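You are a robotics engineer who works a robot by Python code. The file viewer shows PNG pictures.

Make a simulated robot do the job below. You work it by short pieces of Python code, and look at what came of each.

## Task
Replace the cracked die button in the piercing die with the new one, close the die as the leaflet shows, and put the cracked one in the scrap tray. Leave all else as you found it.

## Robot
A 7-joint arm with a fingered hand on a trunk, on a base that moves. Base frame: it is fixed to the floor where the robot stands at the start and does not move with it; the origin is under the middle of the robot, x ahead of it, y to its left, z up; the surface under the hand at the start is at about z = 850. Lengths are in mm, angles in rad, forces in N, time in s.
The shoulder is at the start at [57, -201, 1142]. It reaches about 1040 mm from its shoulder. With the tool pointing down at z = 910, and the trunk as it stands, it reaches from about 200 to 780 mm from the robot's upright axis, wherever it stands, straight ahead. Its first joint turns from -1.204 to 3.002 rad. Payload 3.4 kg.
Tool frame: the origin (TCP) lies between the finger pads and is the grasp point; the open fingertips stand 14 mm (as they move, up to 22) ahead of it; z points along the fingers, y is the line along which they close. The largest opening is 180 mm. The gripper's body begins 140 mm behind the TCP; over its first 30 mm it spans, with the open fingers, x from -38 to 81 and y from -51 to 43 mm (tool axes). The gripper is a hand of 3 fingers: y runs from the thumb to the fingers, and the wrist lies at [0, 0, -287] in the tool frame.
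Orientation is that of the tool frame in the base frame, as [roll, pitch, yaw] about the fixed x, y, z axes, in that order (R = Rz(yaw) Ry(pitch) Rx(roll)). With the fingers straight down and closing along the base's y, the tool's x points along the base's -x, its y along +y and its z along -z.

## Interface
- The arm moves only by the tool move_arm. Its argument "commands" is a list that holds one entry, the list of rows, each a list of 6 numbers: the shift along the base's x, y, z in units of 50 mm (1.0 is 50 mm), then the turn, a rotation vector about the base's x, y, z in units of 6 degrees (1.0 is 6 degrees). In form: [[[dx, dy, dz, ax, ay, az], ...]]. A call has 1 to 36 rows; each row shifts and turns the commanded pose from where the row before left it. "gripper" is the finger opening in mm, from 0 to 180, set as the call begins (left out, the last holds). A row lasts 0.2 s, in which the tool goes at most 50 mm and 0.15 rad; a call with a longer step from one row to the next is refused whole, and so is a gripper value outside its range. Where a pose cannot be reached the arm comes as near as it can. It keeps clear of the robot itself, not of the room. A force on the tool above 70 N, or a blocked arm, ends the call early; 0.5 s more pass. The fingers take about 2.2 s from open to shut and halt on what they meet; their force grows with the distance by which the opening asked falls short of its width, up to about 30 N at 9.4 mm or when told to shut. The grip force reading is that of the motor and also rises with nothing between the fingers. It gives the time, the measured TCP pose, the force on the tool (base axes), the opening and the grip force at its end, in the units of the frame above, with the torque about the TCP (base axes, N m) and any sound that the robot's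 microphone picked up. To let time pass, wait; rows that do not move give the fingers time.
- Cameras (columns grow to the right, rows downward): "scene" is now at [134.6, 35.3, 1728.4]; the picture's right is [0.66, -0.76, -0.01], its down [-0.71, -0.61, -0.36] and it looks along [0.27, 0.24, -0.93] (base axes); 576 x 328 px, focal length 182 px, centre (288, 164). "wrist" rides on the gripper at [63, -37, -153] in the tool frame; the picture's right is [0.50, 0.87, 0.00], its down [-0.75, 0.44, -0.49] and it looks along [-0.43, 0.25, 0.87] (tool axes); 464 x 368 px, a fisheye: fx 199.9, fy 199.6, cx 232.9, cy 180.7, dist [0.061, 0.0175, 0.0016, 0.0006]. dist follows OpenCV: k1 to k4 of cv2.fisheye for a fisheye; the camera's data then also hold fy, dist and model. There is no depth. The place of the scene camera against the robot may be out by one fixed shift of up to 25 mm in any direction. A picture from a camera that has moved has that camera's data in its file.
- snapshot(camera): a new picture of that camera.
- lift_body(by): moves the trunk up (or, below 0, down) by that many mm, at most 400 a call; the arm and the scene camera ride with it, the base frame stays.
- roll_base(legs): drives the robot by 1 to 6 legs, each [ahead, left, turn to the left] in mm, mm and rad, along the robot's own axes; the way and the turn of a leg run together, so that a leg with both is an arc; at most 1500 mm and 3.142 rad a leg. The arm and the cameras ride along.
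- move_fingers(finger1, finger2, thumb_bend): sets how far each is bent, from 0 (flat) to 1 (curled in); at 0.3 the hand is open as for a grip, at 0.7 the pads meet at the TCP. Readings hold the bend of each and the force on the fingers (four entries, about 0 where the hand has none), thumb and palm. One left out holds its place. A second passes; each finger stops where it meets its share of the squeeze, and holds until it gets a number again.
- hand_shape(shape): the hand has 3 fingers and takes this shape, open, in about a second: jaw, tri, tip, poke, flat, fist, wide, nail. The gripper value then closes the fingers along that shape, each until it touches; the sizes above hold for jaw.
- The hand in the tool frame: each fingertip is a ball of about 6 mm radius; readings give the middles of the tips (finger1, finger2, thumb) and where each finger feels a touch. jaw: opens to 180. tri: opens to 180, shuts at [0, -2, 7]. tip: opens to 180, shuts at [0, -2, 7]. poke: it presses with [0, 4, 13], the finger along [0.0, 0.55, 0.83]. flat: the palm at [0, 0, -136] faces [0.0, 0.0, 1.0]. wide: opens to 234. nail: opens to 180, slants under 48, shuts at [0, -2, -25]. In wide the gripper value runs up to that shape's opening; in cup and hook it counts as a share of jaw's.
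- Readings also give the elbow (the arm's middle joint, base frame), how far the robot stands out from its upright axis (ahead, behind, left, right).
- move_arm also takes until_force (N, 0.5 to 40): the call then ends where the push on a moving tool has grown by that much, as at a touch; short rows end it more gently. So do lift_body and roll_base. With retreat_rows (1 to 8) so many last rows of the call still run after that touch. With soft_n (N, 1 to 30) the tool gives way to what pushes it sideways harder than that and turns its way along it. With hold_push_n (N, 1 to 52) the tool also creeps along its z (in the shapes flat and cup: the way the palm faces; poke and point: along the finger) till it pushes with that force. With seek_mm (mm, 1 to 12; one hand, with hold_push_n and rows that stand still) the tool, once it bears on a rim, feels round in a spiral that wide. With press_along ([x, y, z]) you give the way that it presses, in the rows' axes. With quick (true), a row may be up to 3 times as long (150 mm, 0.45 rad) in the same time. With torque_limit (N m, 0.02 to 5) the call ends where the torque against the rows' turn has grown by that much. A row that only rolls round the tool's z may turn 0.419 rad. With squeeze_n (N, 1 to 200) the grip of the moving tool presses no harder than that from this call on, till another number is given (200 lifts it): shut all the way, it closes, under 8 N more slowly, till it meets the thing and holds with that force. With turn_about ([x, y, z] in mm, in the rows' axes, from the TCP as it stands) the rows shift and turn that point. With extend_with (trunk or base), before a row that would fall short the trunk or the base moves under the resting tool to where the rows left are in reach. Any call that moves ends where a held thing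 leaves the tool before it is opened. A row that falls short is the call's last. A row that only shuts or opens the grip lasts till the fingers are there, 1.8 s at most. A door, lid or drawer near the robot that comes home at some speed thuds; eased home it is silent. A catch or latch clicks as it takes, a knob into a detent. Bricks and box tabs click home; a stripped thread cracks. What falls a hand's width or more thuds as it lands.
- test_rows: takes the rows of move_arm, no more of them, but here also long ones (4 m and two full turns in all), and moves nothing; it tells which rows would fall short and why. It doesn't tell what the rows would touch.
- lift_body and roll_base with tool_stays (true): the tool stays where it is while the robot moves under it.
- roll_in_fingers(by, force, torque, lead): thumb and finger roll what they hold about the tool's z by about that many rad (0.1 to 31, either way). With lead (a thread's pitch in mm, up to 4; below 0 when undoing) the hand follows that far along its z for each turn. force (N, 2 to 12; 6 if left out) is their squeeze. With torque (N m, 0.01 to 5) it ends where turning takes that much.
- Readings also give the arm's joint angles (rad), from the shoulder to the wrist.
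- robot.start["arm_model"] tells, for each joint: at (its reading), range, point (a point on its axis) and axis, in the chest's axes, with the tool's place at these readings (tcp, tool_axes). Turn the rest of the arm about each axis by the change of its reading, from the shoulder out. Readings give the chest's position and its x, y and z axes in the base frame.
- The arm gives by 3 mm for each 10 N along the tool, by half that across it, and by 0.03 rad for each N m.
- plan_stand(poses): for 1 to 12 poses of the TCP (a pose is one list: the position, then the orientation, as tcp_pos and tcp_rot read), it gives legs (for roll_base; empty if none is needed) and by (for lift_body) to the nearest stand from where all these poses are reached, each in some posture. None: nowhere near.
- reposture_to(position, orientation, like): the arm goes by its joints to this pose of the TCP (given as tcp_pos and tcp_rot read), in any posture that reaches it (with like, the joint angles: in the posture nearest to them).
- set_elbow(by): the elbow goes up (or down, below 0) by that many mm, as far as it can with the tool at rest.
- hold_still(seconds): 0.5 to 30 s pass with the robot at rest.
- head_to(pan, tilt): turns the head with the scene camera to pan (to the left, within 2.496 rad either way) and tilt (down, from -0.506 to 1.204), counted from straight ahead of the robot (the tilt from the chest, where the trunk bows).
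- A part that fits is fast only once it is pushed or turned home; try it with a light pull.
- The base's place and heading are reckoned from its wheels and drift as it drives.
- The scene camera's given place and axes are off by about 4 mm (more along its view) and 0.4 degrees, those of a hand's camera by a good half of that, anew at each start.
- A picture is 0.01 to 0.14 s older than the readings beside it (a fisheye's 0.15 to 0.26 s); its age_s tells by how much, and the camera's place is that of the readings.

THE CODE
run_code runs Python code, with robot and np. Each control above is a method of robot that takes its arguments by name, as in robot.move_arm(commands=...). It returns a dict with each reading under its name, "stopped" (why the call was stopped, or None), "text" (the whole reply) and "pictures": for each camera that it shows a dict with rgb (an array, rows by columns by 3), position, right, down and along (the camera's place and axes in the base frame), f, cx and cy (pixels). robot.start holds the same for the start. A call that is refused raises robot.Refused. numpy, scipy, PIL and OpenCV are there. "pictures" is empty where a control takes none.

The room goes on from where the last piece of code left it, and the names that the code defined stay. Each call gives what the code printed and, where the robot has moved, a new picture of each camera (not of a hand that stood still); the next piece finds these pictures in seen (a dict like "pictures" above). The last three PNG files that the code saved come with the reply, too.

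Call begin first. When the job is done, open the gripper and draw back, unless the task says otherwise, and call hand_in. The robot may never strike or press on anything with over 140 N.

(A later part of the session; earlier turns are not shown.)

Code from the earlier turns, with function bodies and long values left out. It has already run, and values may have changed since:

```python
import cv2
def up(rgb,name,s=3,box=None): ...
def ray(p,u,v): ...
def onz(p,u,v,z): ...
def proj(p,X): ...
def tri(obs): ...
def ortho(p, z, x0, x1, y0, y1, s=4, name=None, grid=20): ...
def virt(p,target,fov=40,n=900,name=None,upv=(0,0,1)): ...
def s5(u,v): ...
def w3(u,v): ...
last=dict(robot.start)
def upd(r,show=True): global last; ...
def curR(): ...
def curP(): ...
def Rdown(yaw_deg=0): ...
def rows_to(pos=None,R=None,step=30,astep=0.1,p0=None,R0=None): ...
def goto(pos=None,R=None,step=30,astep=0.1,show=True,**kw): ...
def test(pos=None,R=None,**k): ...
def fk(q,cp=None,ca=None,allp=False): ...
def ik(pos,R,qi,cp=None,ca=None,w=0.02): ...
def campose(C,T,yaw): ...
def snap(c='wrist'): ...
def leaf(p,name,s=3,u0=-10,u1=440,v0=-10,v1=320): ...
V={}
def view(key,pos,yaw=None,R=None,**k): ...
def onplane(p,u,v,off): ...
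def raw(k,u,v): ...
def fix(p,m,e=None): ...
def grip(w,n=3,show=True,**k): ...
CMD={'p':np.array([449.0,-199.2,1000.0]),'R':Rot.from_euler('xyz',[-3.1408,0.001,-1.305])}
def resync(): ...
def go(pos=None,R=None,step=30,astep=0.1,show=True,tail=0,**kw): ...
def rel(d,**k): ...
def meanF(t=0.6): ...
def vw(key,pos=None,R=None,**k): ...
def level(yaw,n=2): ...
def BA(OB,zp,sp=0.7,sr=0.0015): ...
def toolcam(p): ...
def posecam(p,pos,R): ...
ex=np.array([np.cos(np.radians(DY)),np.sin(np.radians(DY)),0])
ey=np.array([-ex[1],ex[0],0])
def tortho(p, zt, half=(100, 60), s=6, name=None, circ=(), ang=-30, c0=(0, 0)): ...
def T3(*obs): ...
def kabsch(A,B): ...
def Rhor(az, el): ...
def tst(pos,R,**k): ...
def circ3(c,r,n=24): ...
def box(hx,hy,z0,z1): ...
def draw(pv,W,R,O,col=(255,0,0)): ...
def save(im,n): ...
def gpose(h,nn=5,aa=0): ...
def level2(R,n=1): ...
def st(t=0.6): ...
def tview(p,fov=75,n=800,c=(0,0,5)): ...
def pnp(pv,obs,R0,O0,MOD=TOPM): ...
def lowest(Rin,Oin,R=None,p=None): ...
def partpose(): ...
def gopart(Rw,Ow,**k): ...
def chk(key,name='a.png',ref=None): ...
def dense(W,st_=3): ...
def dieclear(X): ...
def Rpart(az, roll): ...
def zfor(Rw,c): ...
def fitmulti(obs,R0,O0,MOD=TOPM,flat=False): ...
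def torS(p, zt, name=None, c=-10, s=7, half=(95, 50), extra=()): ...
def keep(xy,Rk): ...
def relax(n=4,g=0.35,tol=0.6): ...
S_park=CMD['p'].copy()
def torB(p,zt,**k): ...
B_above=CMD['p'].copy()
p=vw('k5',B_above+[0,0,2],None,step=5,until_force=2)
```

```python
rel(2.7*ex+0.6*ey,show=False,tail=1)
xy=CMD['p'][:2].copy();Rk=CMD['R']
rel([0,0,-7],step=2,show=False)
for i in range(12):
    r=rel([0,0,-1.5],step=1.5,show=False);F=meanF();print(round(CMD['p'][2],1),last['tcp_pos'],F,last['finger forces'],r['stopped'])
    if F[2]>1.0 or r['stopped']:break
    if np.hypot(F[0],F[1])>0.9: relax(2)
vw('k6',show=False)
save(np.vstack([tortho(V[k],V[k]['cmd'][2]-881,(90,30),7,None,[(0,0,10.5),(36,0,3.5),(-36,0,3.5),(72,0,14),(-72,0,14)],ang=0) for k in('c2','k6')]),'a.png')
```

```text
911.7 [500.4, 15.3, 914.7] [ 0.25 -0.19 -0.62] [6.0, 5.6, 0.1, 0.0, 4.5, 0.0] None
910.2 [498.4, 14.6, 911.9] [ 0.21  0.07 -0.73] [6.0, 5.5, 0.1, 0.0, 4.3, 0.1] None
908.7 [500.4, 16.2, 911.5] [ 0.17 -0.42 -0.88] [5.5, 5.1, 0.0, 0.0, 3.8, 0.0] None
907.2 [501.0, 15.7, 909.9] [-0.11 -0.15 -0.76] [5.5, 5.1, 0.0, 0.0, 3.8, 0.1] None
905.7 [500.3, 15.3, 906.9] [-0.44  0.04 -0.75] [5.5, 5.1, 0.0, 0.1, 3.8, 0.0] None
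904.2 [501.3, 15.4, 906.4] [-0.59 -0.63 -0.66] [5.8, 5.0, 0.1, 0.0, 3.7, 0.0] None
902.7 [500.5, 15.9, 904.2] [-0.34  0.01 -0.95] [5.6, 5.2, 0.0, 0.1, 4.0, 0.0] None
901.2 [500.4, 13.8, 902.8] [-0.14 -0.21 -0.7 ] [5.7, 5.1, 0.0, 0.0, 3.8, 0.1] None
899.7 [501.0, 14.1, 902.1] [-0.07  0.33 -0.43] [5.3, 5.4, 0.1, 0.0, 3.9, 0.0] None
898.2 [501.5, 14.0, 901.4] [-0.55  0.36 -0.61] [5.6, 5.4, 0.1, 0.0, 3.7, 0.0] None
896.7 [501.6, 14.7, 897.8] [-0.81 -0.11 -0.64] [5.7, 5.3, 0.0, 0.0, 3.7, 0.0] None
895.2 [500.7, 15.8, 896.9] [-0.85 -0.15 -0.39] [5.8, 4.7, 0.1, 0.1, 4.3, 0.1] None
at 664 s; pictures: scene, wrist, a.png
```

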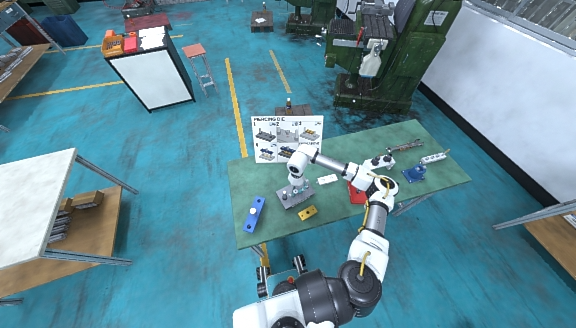

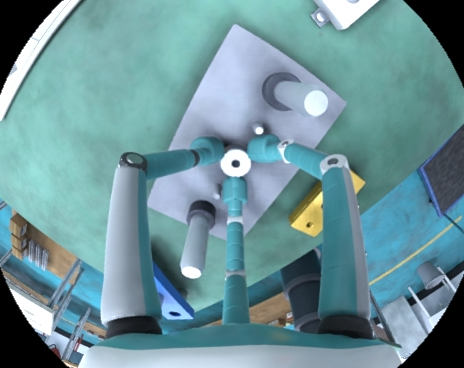

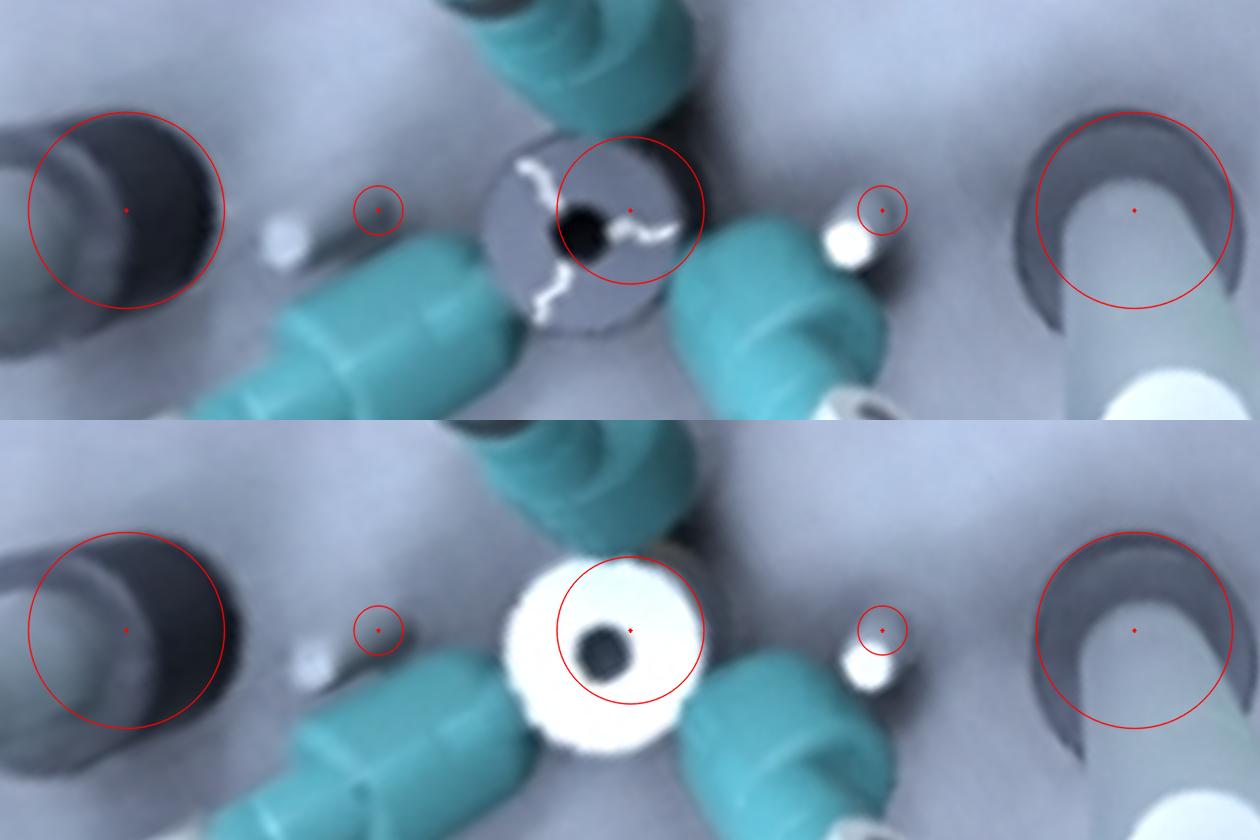

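```python
for i in range(5):
    r=rel([0,0,-1.0],step=1.0,show=False);F=meanF();print(round(CMD['p'][2],1),last['tcp_pos'],F,last['finger forces'],last.get('touch'),r['stopped'])
    if F[2]>2.5 or r['stopped']:break
rel([0,0,0.8],show=False)
grip(40,6)
xy=CMD['p'][:2].copy();Rk=CMD['R']
r=go([*xy,922],step=3,until_force=2)
vw('k7',show=False)
grip(8,6)
r=go([*xy,898],step=0.8,until_force=3);keep(xy,Rk);st();print('touch',last['tcp_pos'])
r=rel([0,0,-5],step=0.5,until_force=9);keep(xy,Rk);st();print(last['tcp_pos'],r['text'][-300:])
go([*xy,925],step=4);grip(44,5,show=False)
vw('k8',show=False)
save(np.vstack([tortho(V[k],V[k]['tcp'][2]-894,(60,25),10,None,[(0,0,13.5),(36,0,4),(-36,0,4)],ang=0) for k in('c1','k8')]),'a.png')
```

```text
894.2 [501.2, 15.8, 895.3] [-0.94 -0.99  1.23] [6.1, 6.0, 0.0, 0.0, 4.3, 0.0] [[12.2, 7.9, 7.4], [-12.3, 7.5, 7.7], [-0.7, -13.4, 6.2]] None
893.2 [501.4, 15.9, 895.8] [-0.63 -1.08  2.48] [6.3, 6.2, 0.0, 0.0, 4.5, 0.0] [[12.3, 7.7, 6.9], [-12.6, 8.1, 7.1], [-0.1, -12.5, 6.9]] None
892.2 [501.5, 16.0, 895.5] [-1.29 -1.36  4.66] [6.4, 6.5, 0.0, 0.0, 4.6, 0.0] [[12.1, 9.0, 7.1], [-11.7, 7.7, 7.0], [0.2, -13.6, 6.5]] None
w 39.1 gf 0.0 tips [[23.2, 13.3, 7.4], [-21.9, 13.4, 7.9], [0.2, -26.2, 7.7]] ff [0.1, 0.0, 0.0, 0.0, 0.1, 0.1] F [0.2, 1.0, 1.4] T [-0.01, 0.0, 0.02] None
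t 672.3 pos [501.7, 14.9, 922.4] rot [3.142, -0.003, -1.306] F [-0.7, -0.3, 0.5] T [0.0, 0.02, -0.02] w 39.1 gf 0.1 stop None
w 7.8 gf 0.0 tips [[9.2, 5.4, 6.6], [-9.6, 5.4, 6.8], [0.3, -9.9, 7.5]] ff [0.1, 0.1, 0.0, 0.1, 0.1, 0.0] F [0.0, 0.6, 0.6] T [0.03, 0.0, 0.01] None
t 680.7 pos [501.1, 15.7, 907.5] rot [3.142, -0.003, -1.306] F [0.7, -0.4, 1.4] T [-0.02, -0.02, -0.01] w 7.9 gf 0.1 stop stopped in row 24: the force on the tool changed by as much as was asked; the commanded pose now lies on the row's line, as far along as the tool got
F [-0.06 -0.14  0.99] T [-0.01, -0.01, 0.0] ff [0.5, 0.0, 0.1, 0.1, 0.3, 0.0] tips [[9.2, 5.4, 6.6], [-9.6, 5.4, 6.8], [-0.3, -10.9, 6.5]] touch [[7.9, 5.3, 15.0], None, None] bend [0.68, 0.68, 0.68] None
touch [501.1, 15.8, 907.4]
t 684.1 pos [501.4, 16.0, 907.9] rot [3.14, -0.003, -1.306] F [0.8, 0.1, 1.4] T [-0.03, 0.02, -0.01] w 7.4 gf 0.1 stop stopped in row 10: the force on the tool changed by as much as was asked; the commanded pose now lies on the row's line, as far along as the tool got
F [-0.26 -0.03  1.12] T [0.02, 0.02, -0.05] ff [0.5, 0.8, 0.0, 0.0, 0.0, 0.0] tips [[8.9, 4.8, 5.8], [-9.1, 4.7, 6.6], [-0.3, -10.9, 6.5]] touch [[8.1, 5.9, 14.6], [-9.4, 5.0, 15.6], None] bend [0.68, 0.68, 0.68] None
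[501.4, 16.1, 907.6] osition: [10.3, 193.8, 1274.1]
chest axes: [[0.9997, -0.0001, -0.0246], [0.0002, 1.0, 0.0045], [0.0246, -0.0045, 0.9997]]
head pan, tilt: [-0.25, 1.0]
stopped in row 10: the force on the tool changed by as much as was asked; the commanded pose now lies on the row's line, as far along as the tool got
t 686.1 pos [500.7, 14.8, 922.9] rot [3.142, -0.003, -1.306] F [0.2, 0.3, 0.7] T [0.01, 0.01, 0.0] w 8.2 gf 0.0 stop None
at 689 s; pictures: scene, wrist, a.png
```

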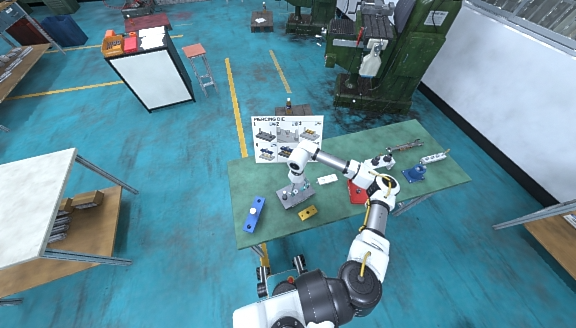

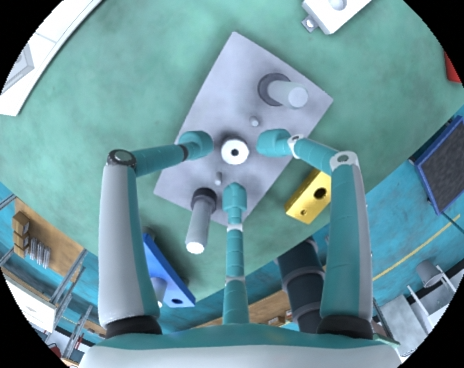

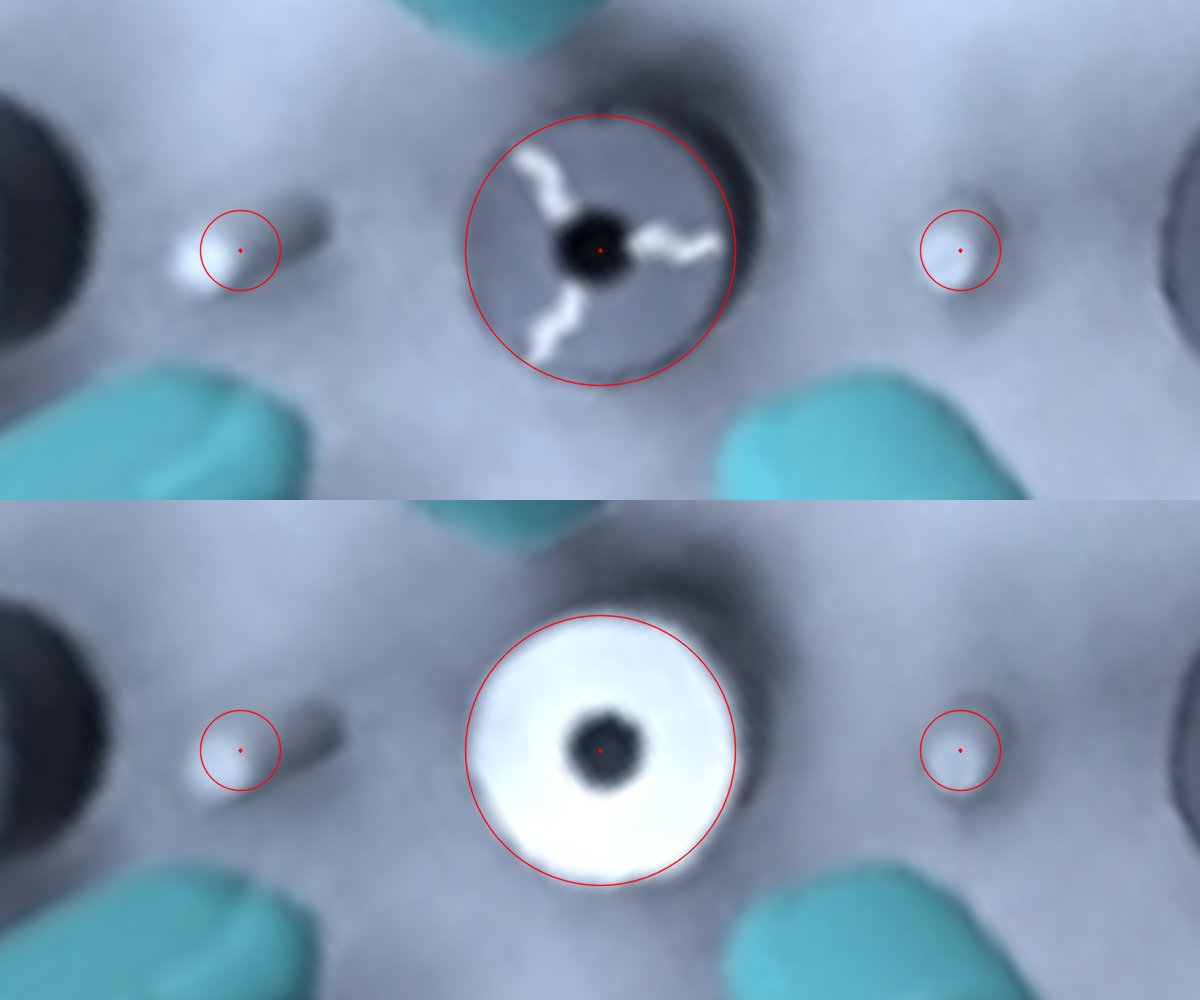

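```python
go([*CMD['p'][:2],990],step=12)
go([*S_park[:2],990],step=20,gripper=88)
p=vw('p1',[*S_park[:2],900],None,step=8,until_force=2)
print(last['tcp_pos'],V['e7']['tcp'])
torS(p,last['tcp_pos'][2]-867.5,'a.png');
```

```text
t 690.5 pos [500.4, 15.1, 986.6] rot [3.142, -0.003, -1.306] F [0.6, -0.1, -0.7] T [-0.01, -0.02, 0.01] w 43.6 gf 0.1 stop None
t 692.6 pos [358.7, -23.4, 984.2] rot [-3.14, -0.003, -1.306] F [0.6, -0.5, 0.3] T [-0.02, 0.0, 0.0] w 87.8 gf 0.1 stop None
t 696.7 pos [356.3, -24.6, 898.2] rot [3.142, -0.003, -1.306] F [0.2, 0.7, 0.2] T [0.01, 0.02, 0.01] w 87.8 gf 0.1 stop None
[356.4, -24.6, 898.0] [362.  -23.5 867.3]
at 697 s; pictures: scene, wrist, a.png
```

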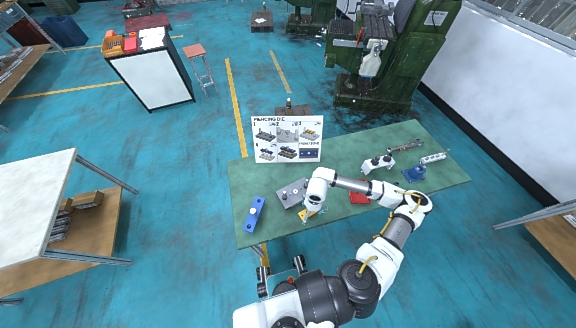

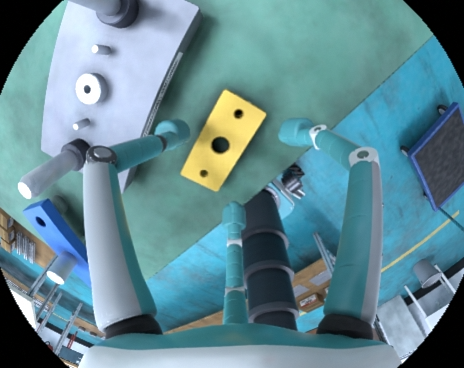

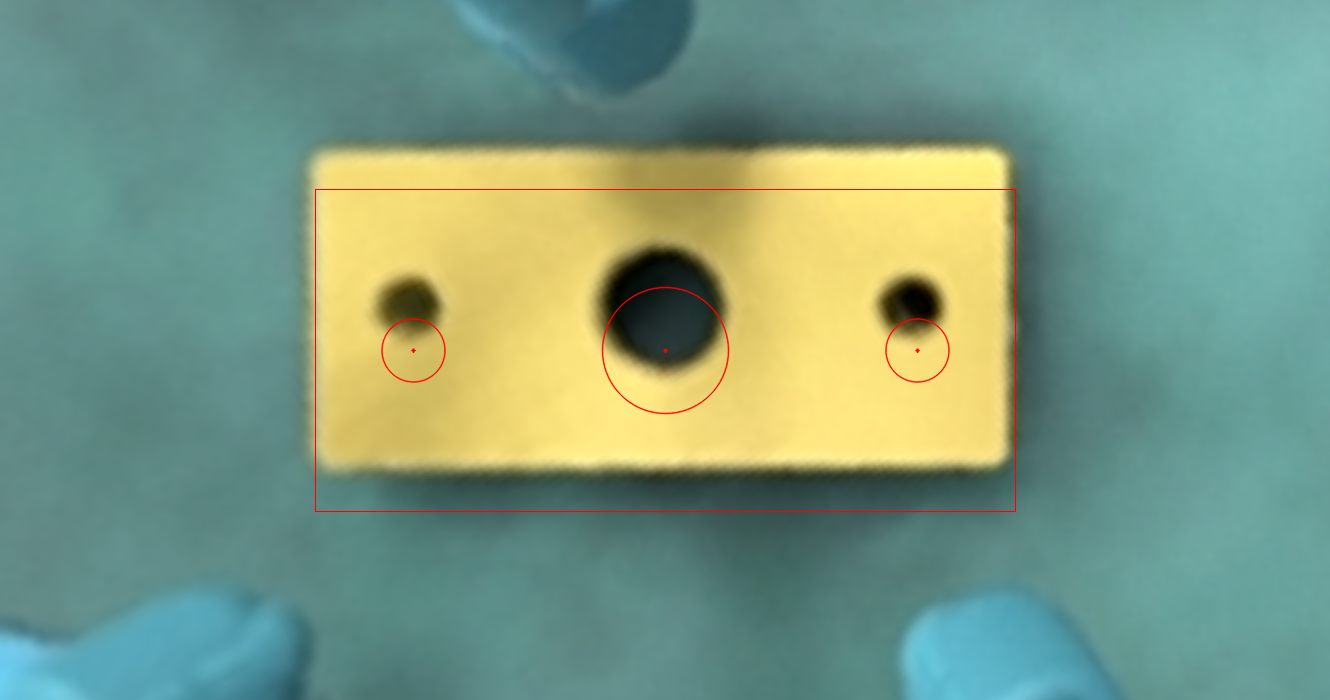

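```python
CMD['p']=np.array([356.8,-24.2,898.0])
rel(4.6*ex+0.6*ey,show=False)
xy=CMD['p'][:2].copy();Rk=CMD['R']
go([*xy,870],step=4,until_force=2.5)
r=go([*xy,858],step=0.8,until_force=2.5);keep(xy,Rk);st()
rel([0,0,1.8],step=1,show=False);print(last['tcp_pos'])
grip(72,4)
grip(0,10,squeeze_n=8);st(1)
print(relax(3))
vw('p2',show=False)
for i in range(3):
    r=rel([0,0,3],step=1,show=False);st()
vw('p3',show=False)
save(np.vstack([torS(V[k],-2) for k in('p2','p3')]),'a.png')
```

```text
t 699.7 pos [362.2, -22.2, 870.2] rot [3.14, -0.003, -1.306] F [0.9, 0.0, 0.3] T [-0.01, -0.02, 0.03] w 87.8 gf 0.1 stop None
t 702.4 pos [362.5, -22.5, 863.5] rot [3.14, -0.003, -1.306] F [-0.1, 0.3, 0.4] T [0.04, 0.02, 0.0] w 88.1 gf 0.1 stop stopped in row 11: the force on the tool changed by as much as was asked; the commanded pose now lies on the row's line, as far along as the tool got
F [ 0.03 -0.09  0.15] T [0.02, 0.0, 0.02] ff [0.0, 0.5, 0.0, 0.1, 0.0, 0.0] tips [[43.3, 25.8, 7.2], [-43.9, 24.4, 6.9], [0.9, -50.1, 7.2]] touch [None, [-45.4, 25.6, 13.9], None] bend [0.5, 0.5, 0.51] None
[362.8, -21.3, 864.5]
w 72.1 gf 0.1 tips [[37.3, 20.6, 7.1], [-36.1, 21.3, 7.3], [0.4, -42.8, 6.5]] ff [0.0, 0.0, 0.0, 0.0, 0.0, 0.0] F [0.5, 0.8, 0.3] T [0.0, 0.0, -0.03] None
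w 55.4 gf 8.0 tips [[23.9, 16.0, 5.6], [-22.0, 14.6, 6.3], [0.0, -37.3, 6.8]] ff [5.7, 6.6, 0.0, 0.0, 11.1, 0.0] F [-1.8, -0.8, 0.5] T [0.0, 0.0, -0.02] None
F [-1.09 -0.67 -0.08] T [-0.04, 0.02, -0.02] ff [5.8, 6.6, 0.0, 0.0, 11.2, 0.0] tips [[24.1, 15.3, 6.3], [-22.0, 14.6, 6.3], [0.0, -37.3, 6.8]] touch [[24.5, 11.9, 7.2], [-22.0, 10.8, 5.5], [0.0, -34.8, 7.2]] bend [0.6, 0.61, 0.56] None
[0.33 0.42 0.03]
F [ 0.29 -0.19 -6.05] T [-0.02, 0.1, 0.04] ff [5.0, 6.1, 0.0, 0.0, 11.2, 0.1] tips [[23.7, 14.3, 6.3], [-21.9, 15.0, 6.9], [0.1, -39.8, 7.1]] touch [[24.5, 10.5, 7.0], [-21.6, 10.2, 7.3], [-0.5, -35.2, 7.0]] bend [0.6, 0.61, 0.55] None
F [ 0.09 -0.4  -5.68] T [0.03, 0.07, -0.03] ff [5.0, 6.1, 0.0, 0.0, 11.1, 0.0] tips [[23.7, 14.3, 6.3], [-21.9, 15.0, 6.9], [0.1, -39.8, 7.1]] touch [[24.2, 11.0, 6.7], [-22.4, 9.5, 7.4], [0.3, -34.4, 7.2]] bend [0.6, 0.61, 0.55] None
F [ 0.12  0.02 -5.73] T [-0.04, 0.04, 0.01] ff [5.0, 6.1, 0.0, 0.0, 11.1, 0.0] tips [[23.7, 14.3, 6.3], [-21.9, 15.0, 6.9], [0.1, -39.8, 7.1]] touch [[23.4, 10.7, 6.8], [-21.5, 10.7, 7.2], [0.3, -35.0, 6.2]] bend [0.6, 0.61, 0.55] None
at 718 s; pictures: scene, wrist, a.png
```

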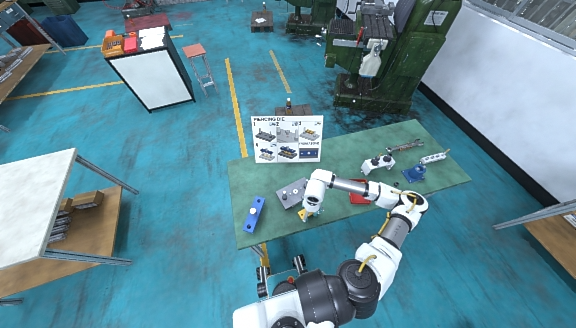

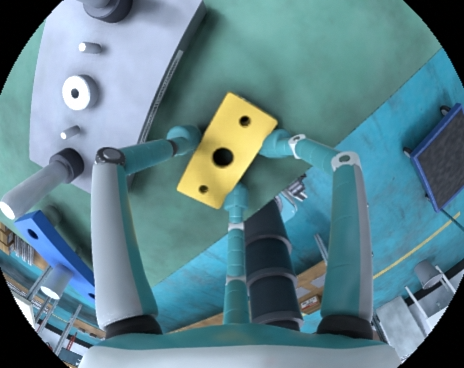

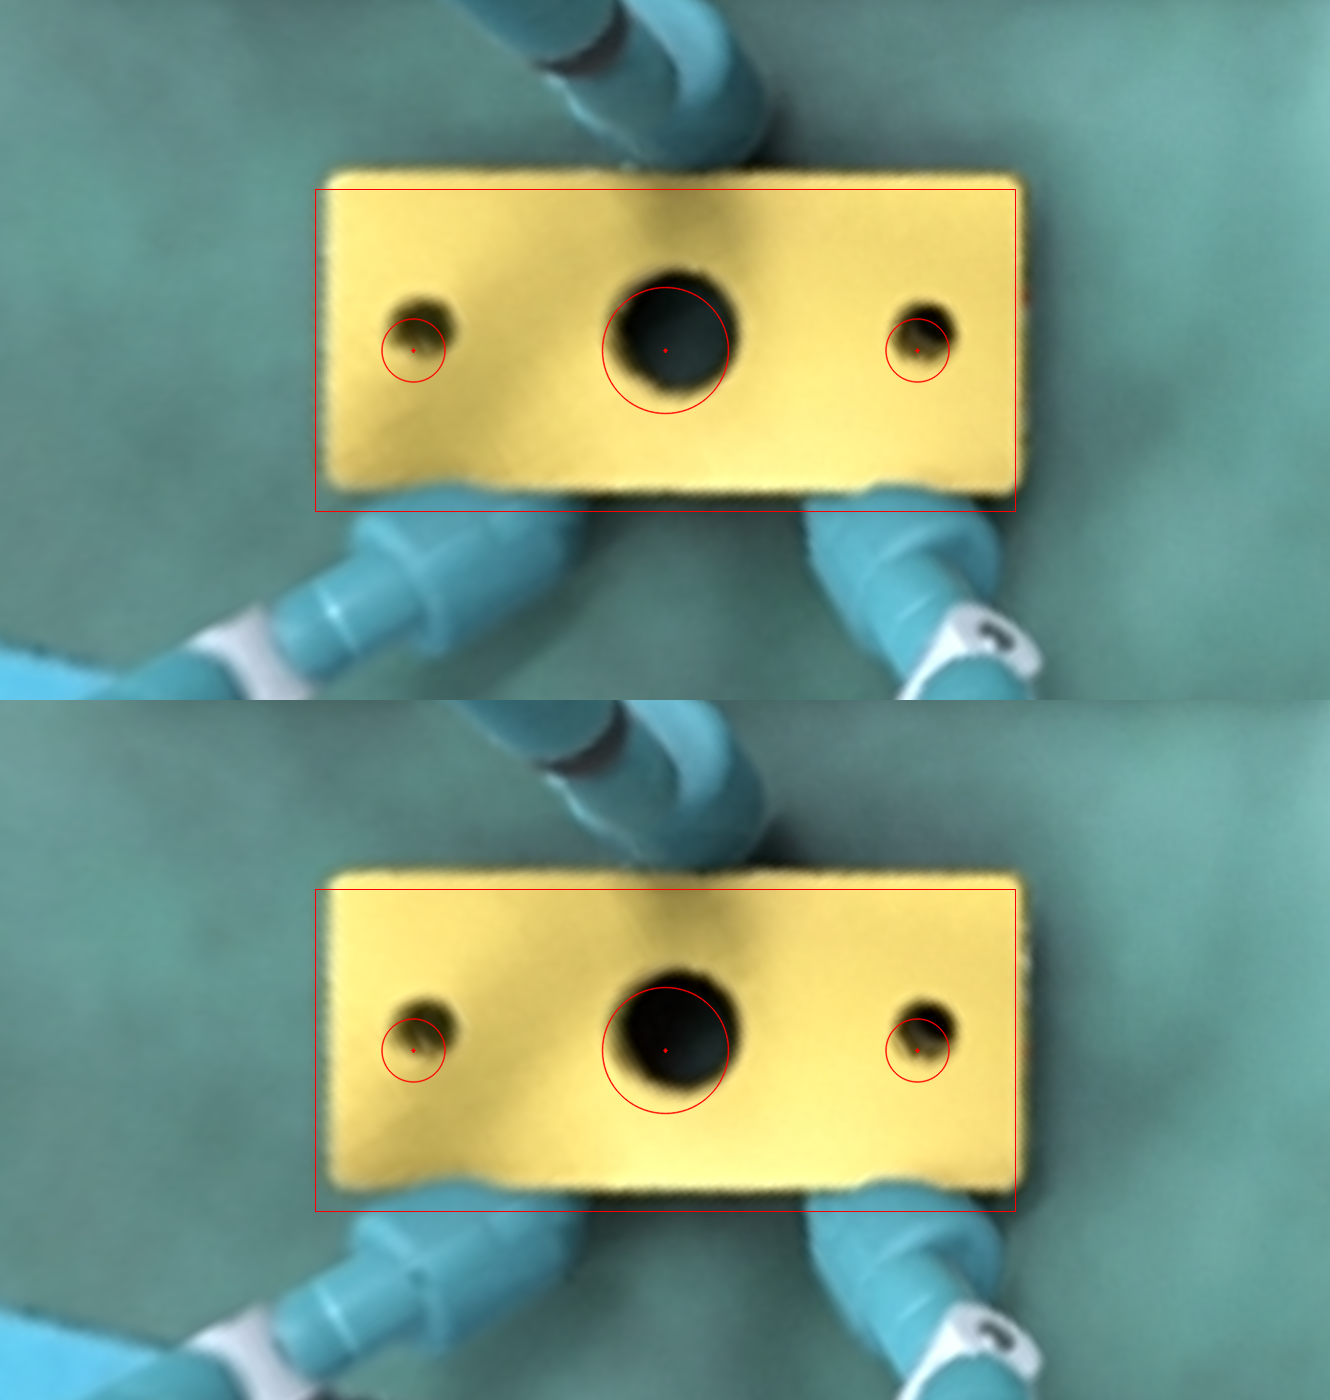

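```python
go([*CMD['p'][:2],927],step=4);st()
tgt=np.array([490.1,11.3,0])+2.3*ey-1.0*ex
go([*(tgt-ex*30)[:2],927],step=5)
r=go([*tgt[:2],927],step=2,until_force=2.5)
p=vw('p4',[*tgt[:2],923],None,step=1,until_force=2.5)
def torD(k,z,half=(105,65),s=6,c=(0,10)):
    return tortho(V[k],V[k]['tcp'][2]-z,half,s,None,[(c[0]+72,c[1],14),(c[0]-72,c[1],14),(c[0]+72,c[1],8)],ang=0,c0=(0,10))
save(np.vstack([torD(k,898) for k in('e5','p4')]),'a.png');print(V['e5']['tcp'],V['p4']['tcp'])
```

```text
t 720.8 pos [361.5, -21.0, 927.1] rot [3.141, -0.004, -1.307] F [0.3, -0.1, -4.5] T [-0.01, 0.06, -0.03] w 55.2 gf 7.6 stop None
F [ 0.12  0.18 -5.62] T [0.03, 0.07, -0.01] ff [5.1, 6.1, 0.0, 0.1, 11.1, 0.1] tips [[23.7, 14.3, 6.3], [-21.9, 14.0, 7.3], [0.1, -39.8, 7.1]] touch [[23.9, 11.3, 7.8], [-22.3, 9.7, 7.4], [-0.2, -34.9, 7.2]] bend [0.6, 0.61, 0.55] None
t 726.1 pos [459.2, 6.4, 928.1] rot [3.139, -0.004, -1.307] F [1.0, 0.1, -5.6] T [0.0, 0.1, 0.0] w 55.2 gf 8.5 stop None
t 729.4 pos [488.5, 12.0, 926.7] rot [3.139, -0.004, -1.307] F [-0.8, -0.6, -6.5] T [-0.03, 0.07, 0.01] w 55.2 gf 7.9 stop None
t 730.6 pos [488.4, 13.0, 924.4] rot [3.139, -0.004, -1.307] F [0.1, -0.1, -6.2] T [-0.05, 0.08, 0.0] w 55.2 gf 8.1 stop None
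[490.1  10.9 921.8] [488.2  13.2 924.2]
at 731 s; pictures: scene, wrist, a.png
```

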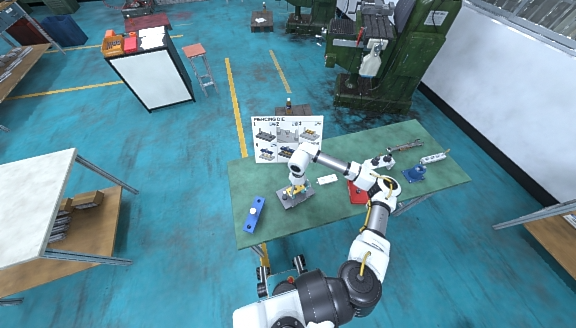

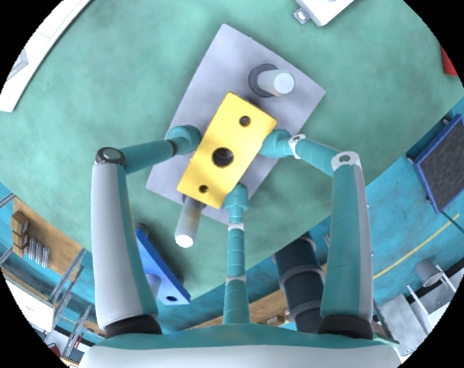

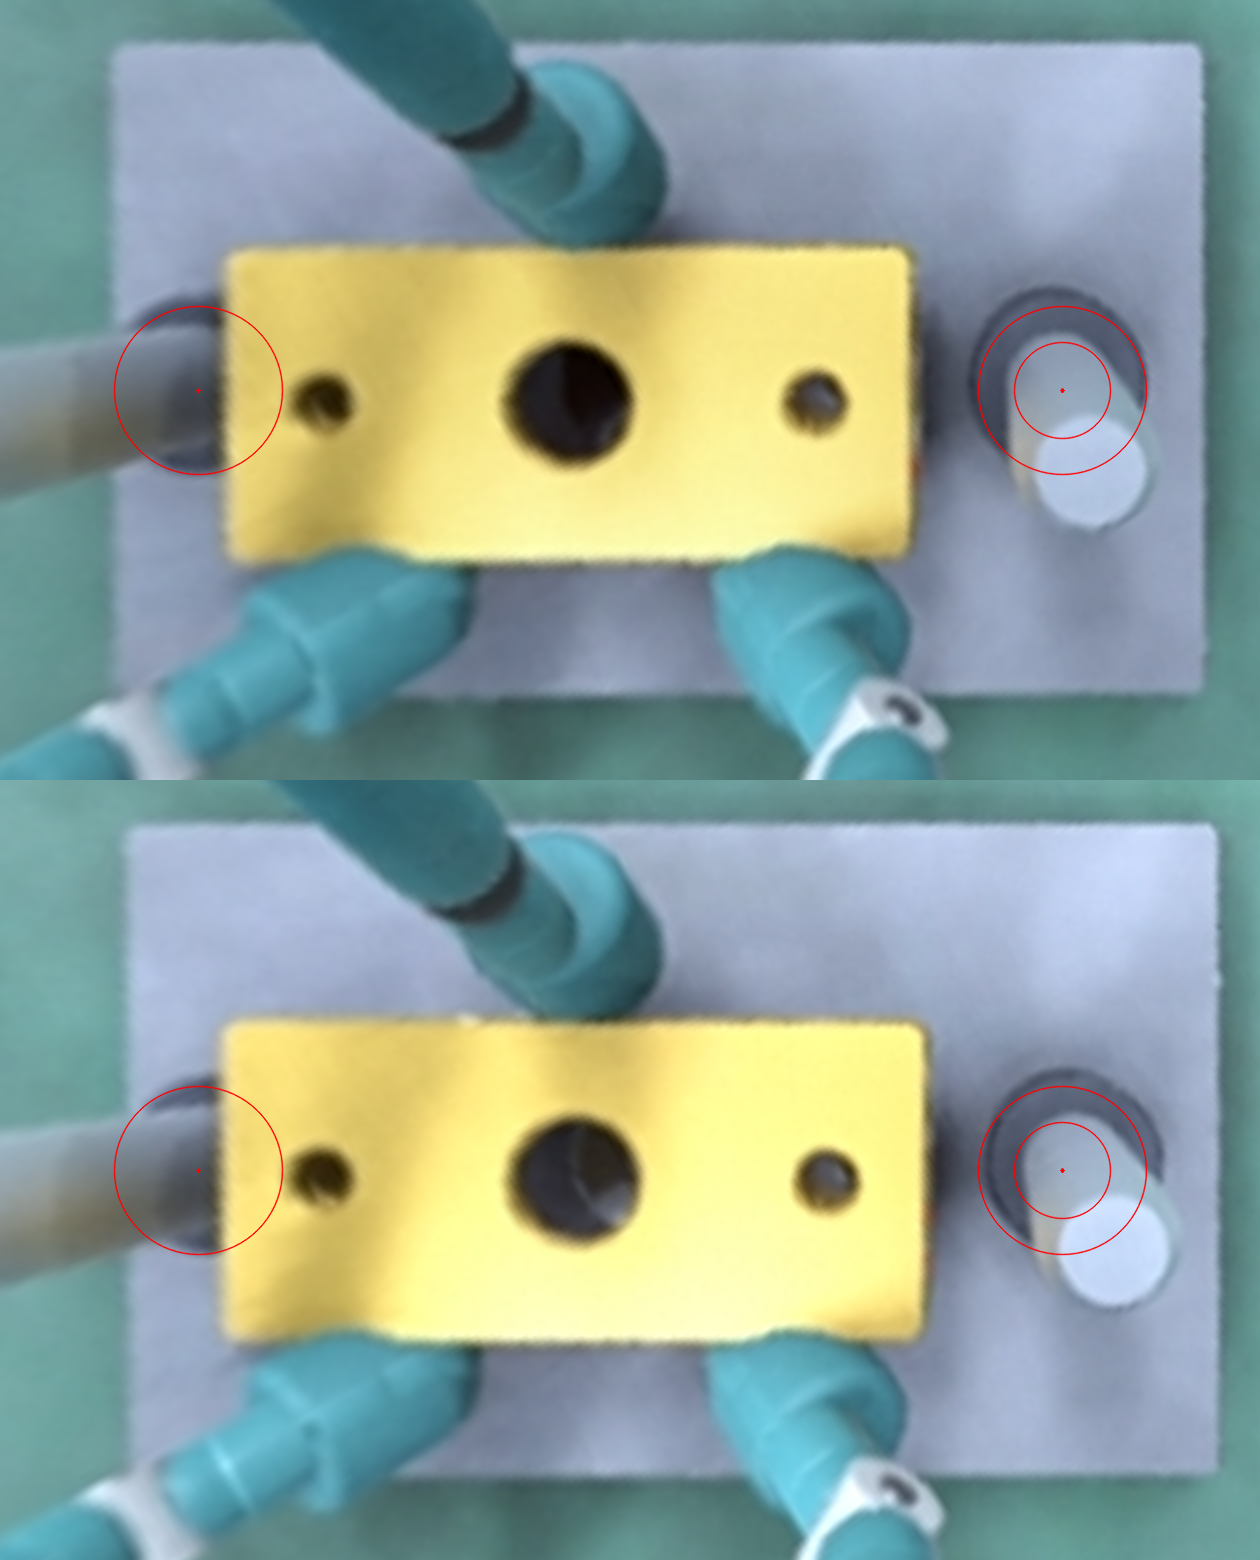

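```python
rel(-0.3*ey-0.3*ex,show=False)
rel([0,0,-4],step=1.5,show=False)
for i in range(20):
    r=rel([0,0,-1.5],step=1.5,show=False);F=meanF();print(round(CMD['p'][2],1),last['tcp_pos'],F,last['torque'],r['stopped'])
    if F[2]>-1.0 or r['stopped']:break
    if np.hypot(F[0],F[1])>0.9: relax(2)
vw('p5',show=False)
save(np.vstack([torS(V[k],-2) for k in('e3','p5')]),'a.png')
```

```text
917.5 [486.7, 13.6, 919.1] [ 0.3   0.08 -5.63] [-0.04, 0.08, 0.0] None
916.0 [489.2, 13.7, 916.3] [ 0.11  0.37 -5.77] [0.01, 0.07, 0.02] None
914.5 [488.7, 12.0, 916.3] [-0.31  0.2  -5.81] [-0.03, 0.06, -0.04] None
913.0 [489.8, 13.8, 913.8] [-0.47 -0.64 -4.26] [-0.01, 0.11, -0.01] None
911.5 [488.2, 12.3, 912.8] [-0.01  0.32 -5.14] [-0.01, 0.06, 0.0] None
910.0 [488.2, 13.4, 910.8] [-1.84 -0.37 -5.07] [0.0, 0.1, 0.05] None
908.5 [487.8, 12.8, 909.9] [ 0.05  0.1  -5.84] [-0.01, 0.09, 0.0] None
907.0 [487.7, 13.8, 908.0] [ 1.47  0.09 -5.76] [-0.01, 0.05, -0.01] None
905.5 [487.2, 12.8, 906.8] [-1.46 -0.62 -5.2 ] [-0.05, 0.07, -0.02] None
904.0 [486.5, 12.4, 903.9] [ 1.01 -0.52 -5.56] [0.0, 0.04, 0.0] None
902.5 [488.0, 13.3, 903.2] [-0.52  1.36 -5.31] [-0.03, 0.06, 0.03] None
901.0 [487.9, 12.1, 902.2] [-2.14 -1.14 -4.79] [-0.06, 0.1, -0.04] None
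899.5 [486.8, 13.1, 900.7] [-0.68 -0.17 -4.94] [0.0, 0.07, 0.02] None
898.0 [487.4, 12.1, 898.1] [-0.72  1.14 -3.6 ] [-0.05, 0.11, 0.01] None
896.5 [488.0, 13.2, 899.3] [-2.16 -0.95 -1.76] [-0.07, 0.1, -0.01] None
895.0 [488.0, 13.1, 898.3] [-0.07 -0.47  1.91] [-0.02, 0.01, -0.01] None
at 767 s; pictures: scene, wrist, a.png
```

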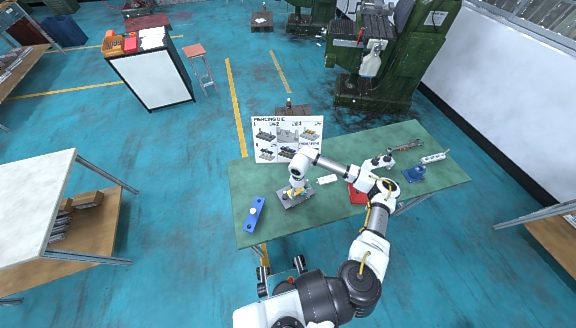

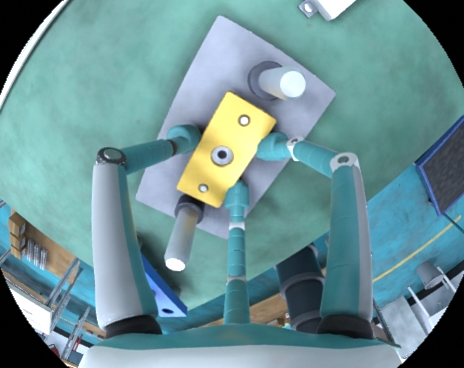

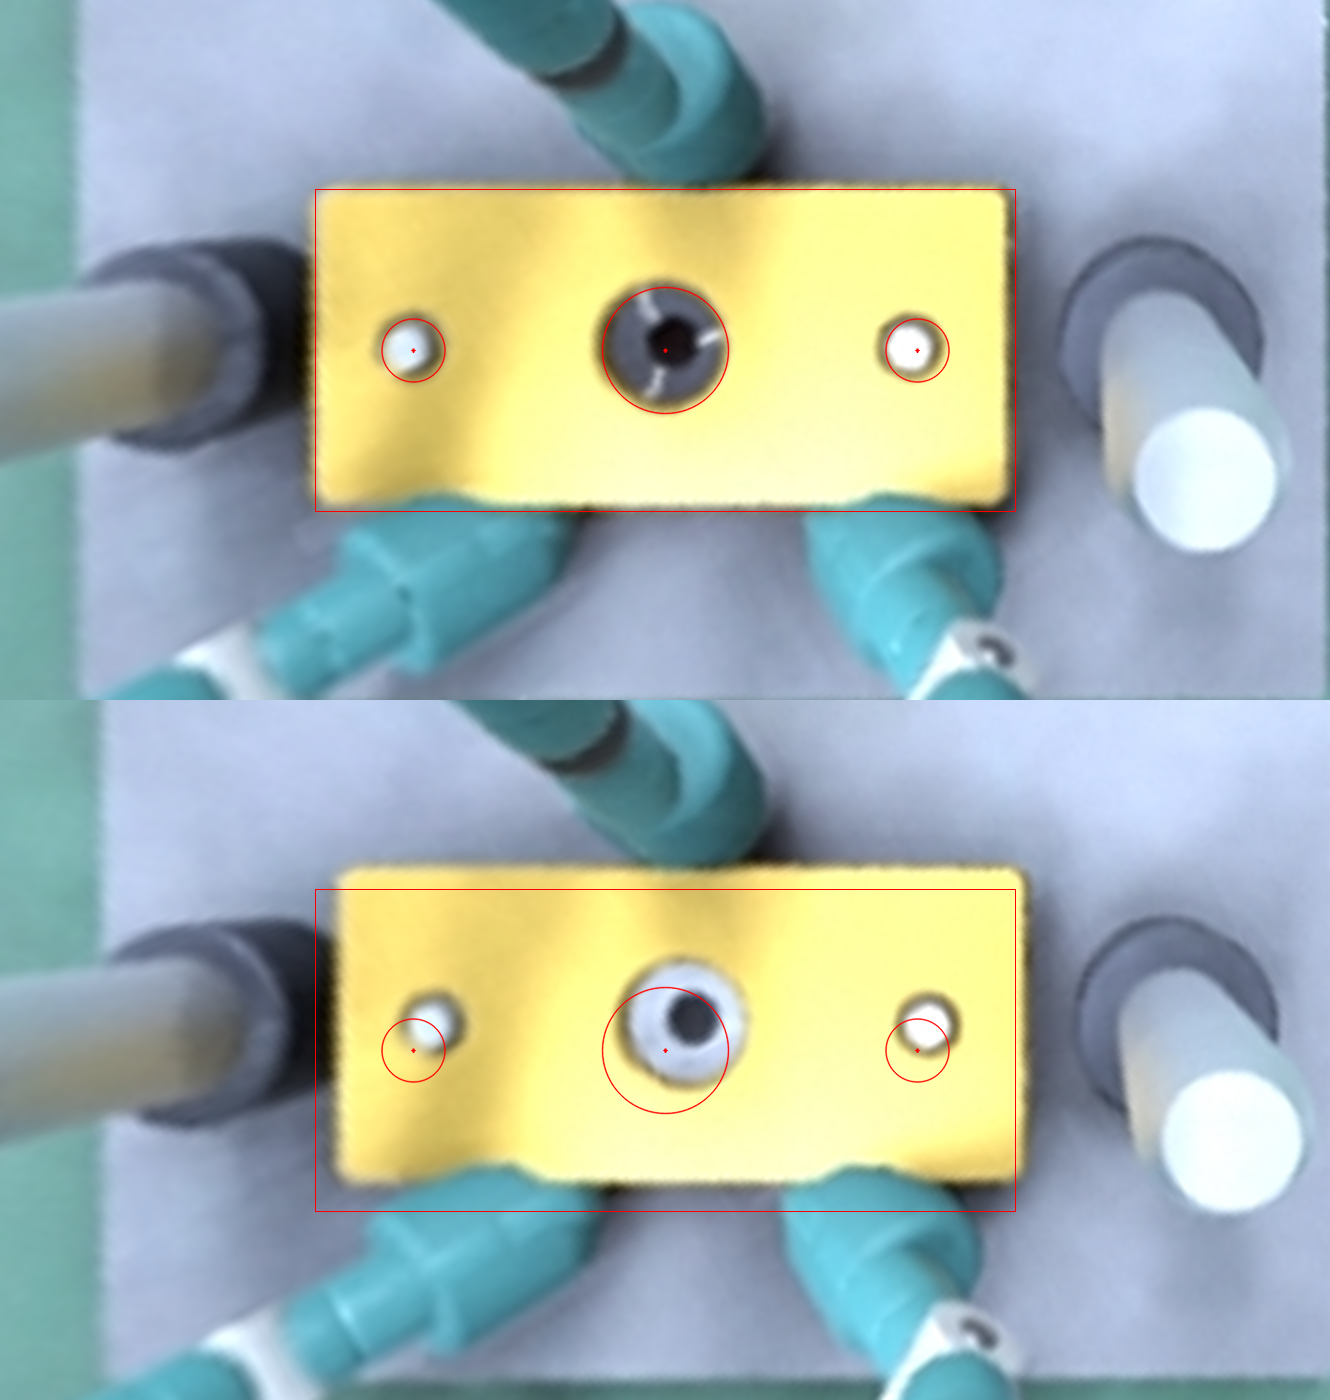

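```python
rel([0,0,0.7],show=False)
grip(86,6)
r=rel([0,0,30],step=3,until_force=2)
p=vw('p6',[*CMD['p'][:2],935],None,step=5)
save(np.vstack([torS(V[k],V[k]['tcp'][2]-898) for k in('e2','p6')]),'a.png')
go([*CMD['p'][:2],1010],step=12)
go([430,250,1010],Rdown(148),step=20,gripper=110);level2(Rdown(148))
p=vw('q1',[427,253,975],None,step=8,until_force=2);print(last['joint angles'])
def torT(p,zt,name=None,c=-11,s=6,half=(110,50),circ=()):
    im=tortho(p,zt,half,s,None,[(0,-c,15),(72,-c,10),(-72,-c,11)]+list(circ),ang=0,c0=(0,-c))
    cv2.rectangle(im,(int((half[0]-96)*s),int((half[1]-28)*s)),(int((half[0]+96)*s),int((half[1]+28)*s)),(255,0,0),1)
    if name:save(im,name)
    return im
torT(p,last['tcp_pos'][2]-899,'b.png');
```

```text
w 86.1 gf 0.0 tips [[42.7, 25.2, 7.0], [-43.5, 25.1, 7.0], [0.1, -49.0, 7.4]] ff [0.1, 0.0, 0.0, 0.0, 0.0, 0.1] F [0.1, 0.8, 0.0] T [0.01, 0.0, -0.02] None
t 773.4 pos [484.1, 12.9, 927.2] rot [3.141, -0.002, -1.307] F [0.1, -0.2, -0.7] T [0.02, -0.01, 0.02] w 86.1 gf 0.1 stop None
t 774.2 pos [486.1, 14.0, 937.4] rot [3.141, -0.002, -1.307] F [0.0, 0.1, -1.0] T [0.04, -0.01, 0.02] w 86.1 gf 0.1 stop None
t 776.6 pos [486.0, 13.4, 1010.8] rot [3.141, -0.002, -1.307] F [0.4, -0.9, 0.0] T [-0.01, 0.06, -0.01] w 86.1 gf 0.0 stop None
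t 779.9 pos [428.4, 249.7, 1011.0] rot [-3.14, -0.007, -0.558] F [-1.2, 1.0, 0.0] T [0.01, 0.01, 0.03] w 108.6 gf 0.1 stop None
rot err [-0.04  0.22  0.09]
t 782.7 pos [425.8, 252.5, 977.1] rot [3.139, 0.003, -0.557] F [-1.1, -0.5, 1.0] T [-0.03, -0.05, 0.02] w 108.6 gf 0.0 stop None
[1.449, 0.332, -1.419, 1.752, -1.686, 1.698, 0.391]
at 783 s; pictures: scene, wrist, a.png, b.png
```

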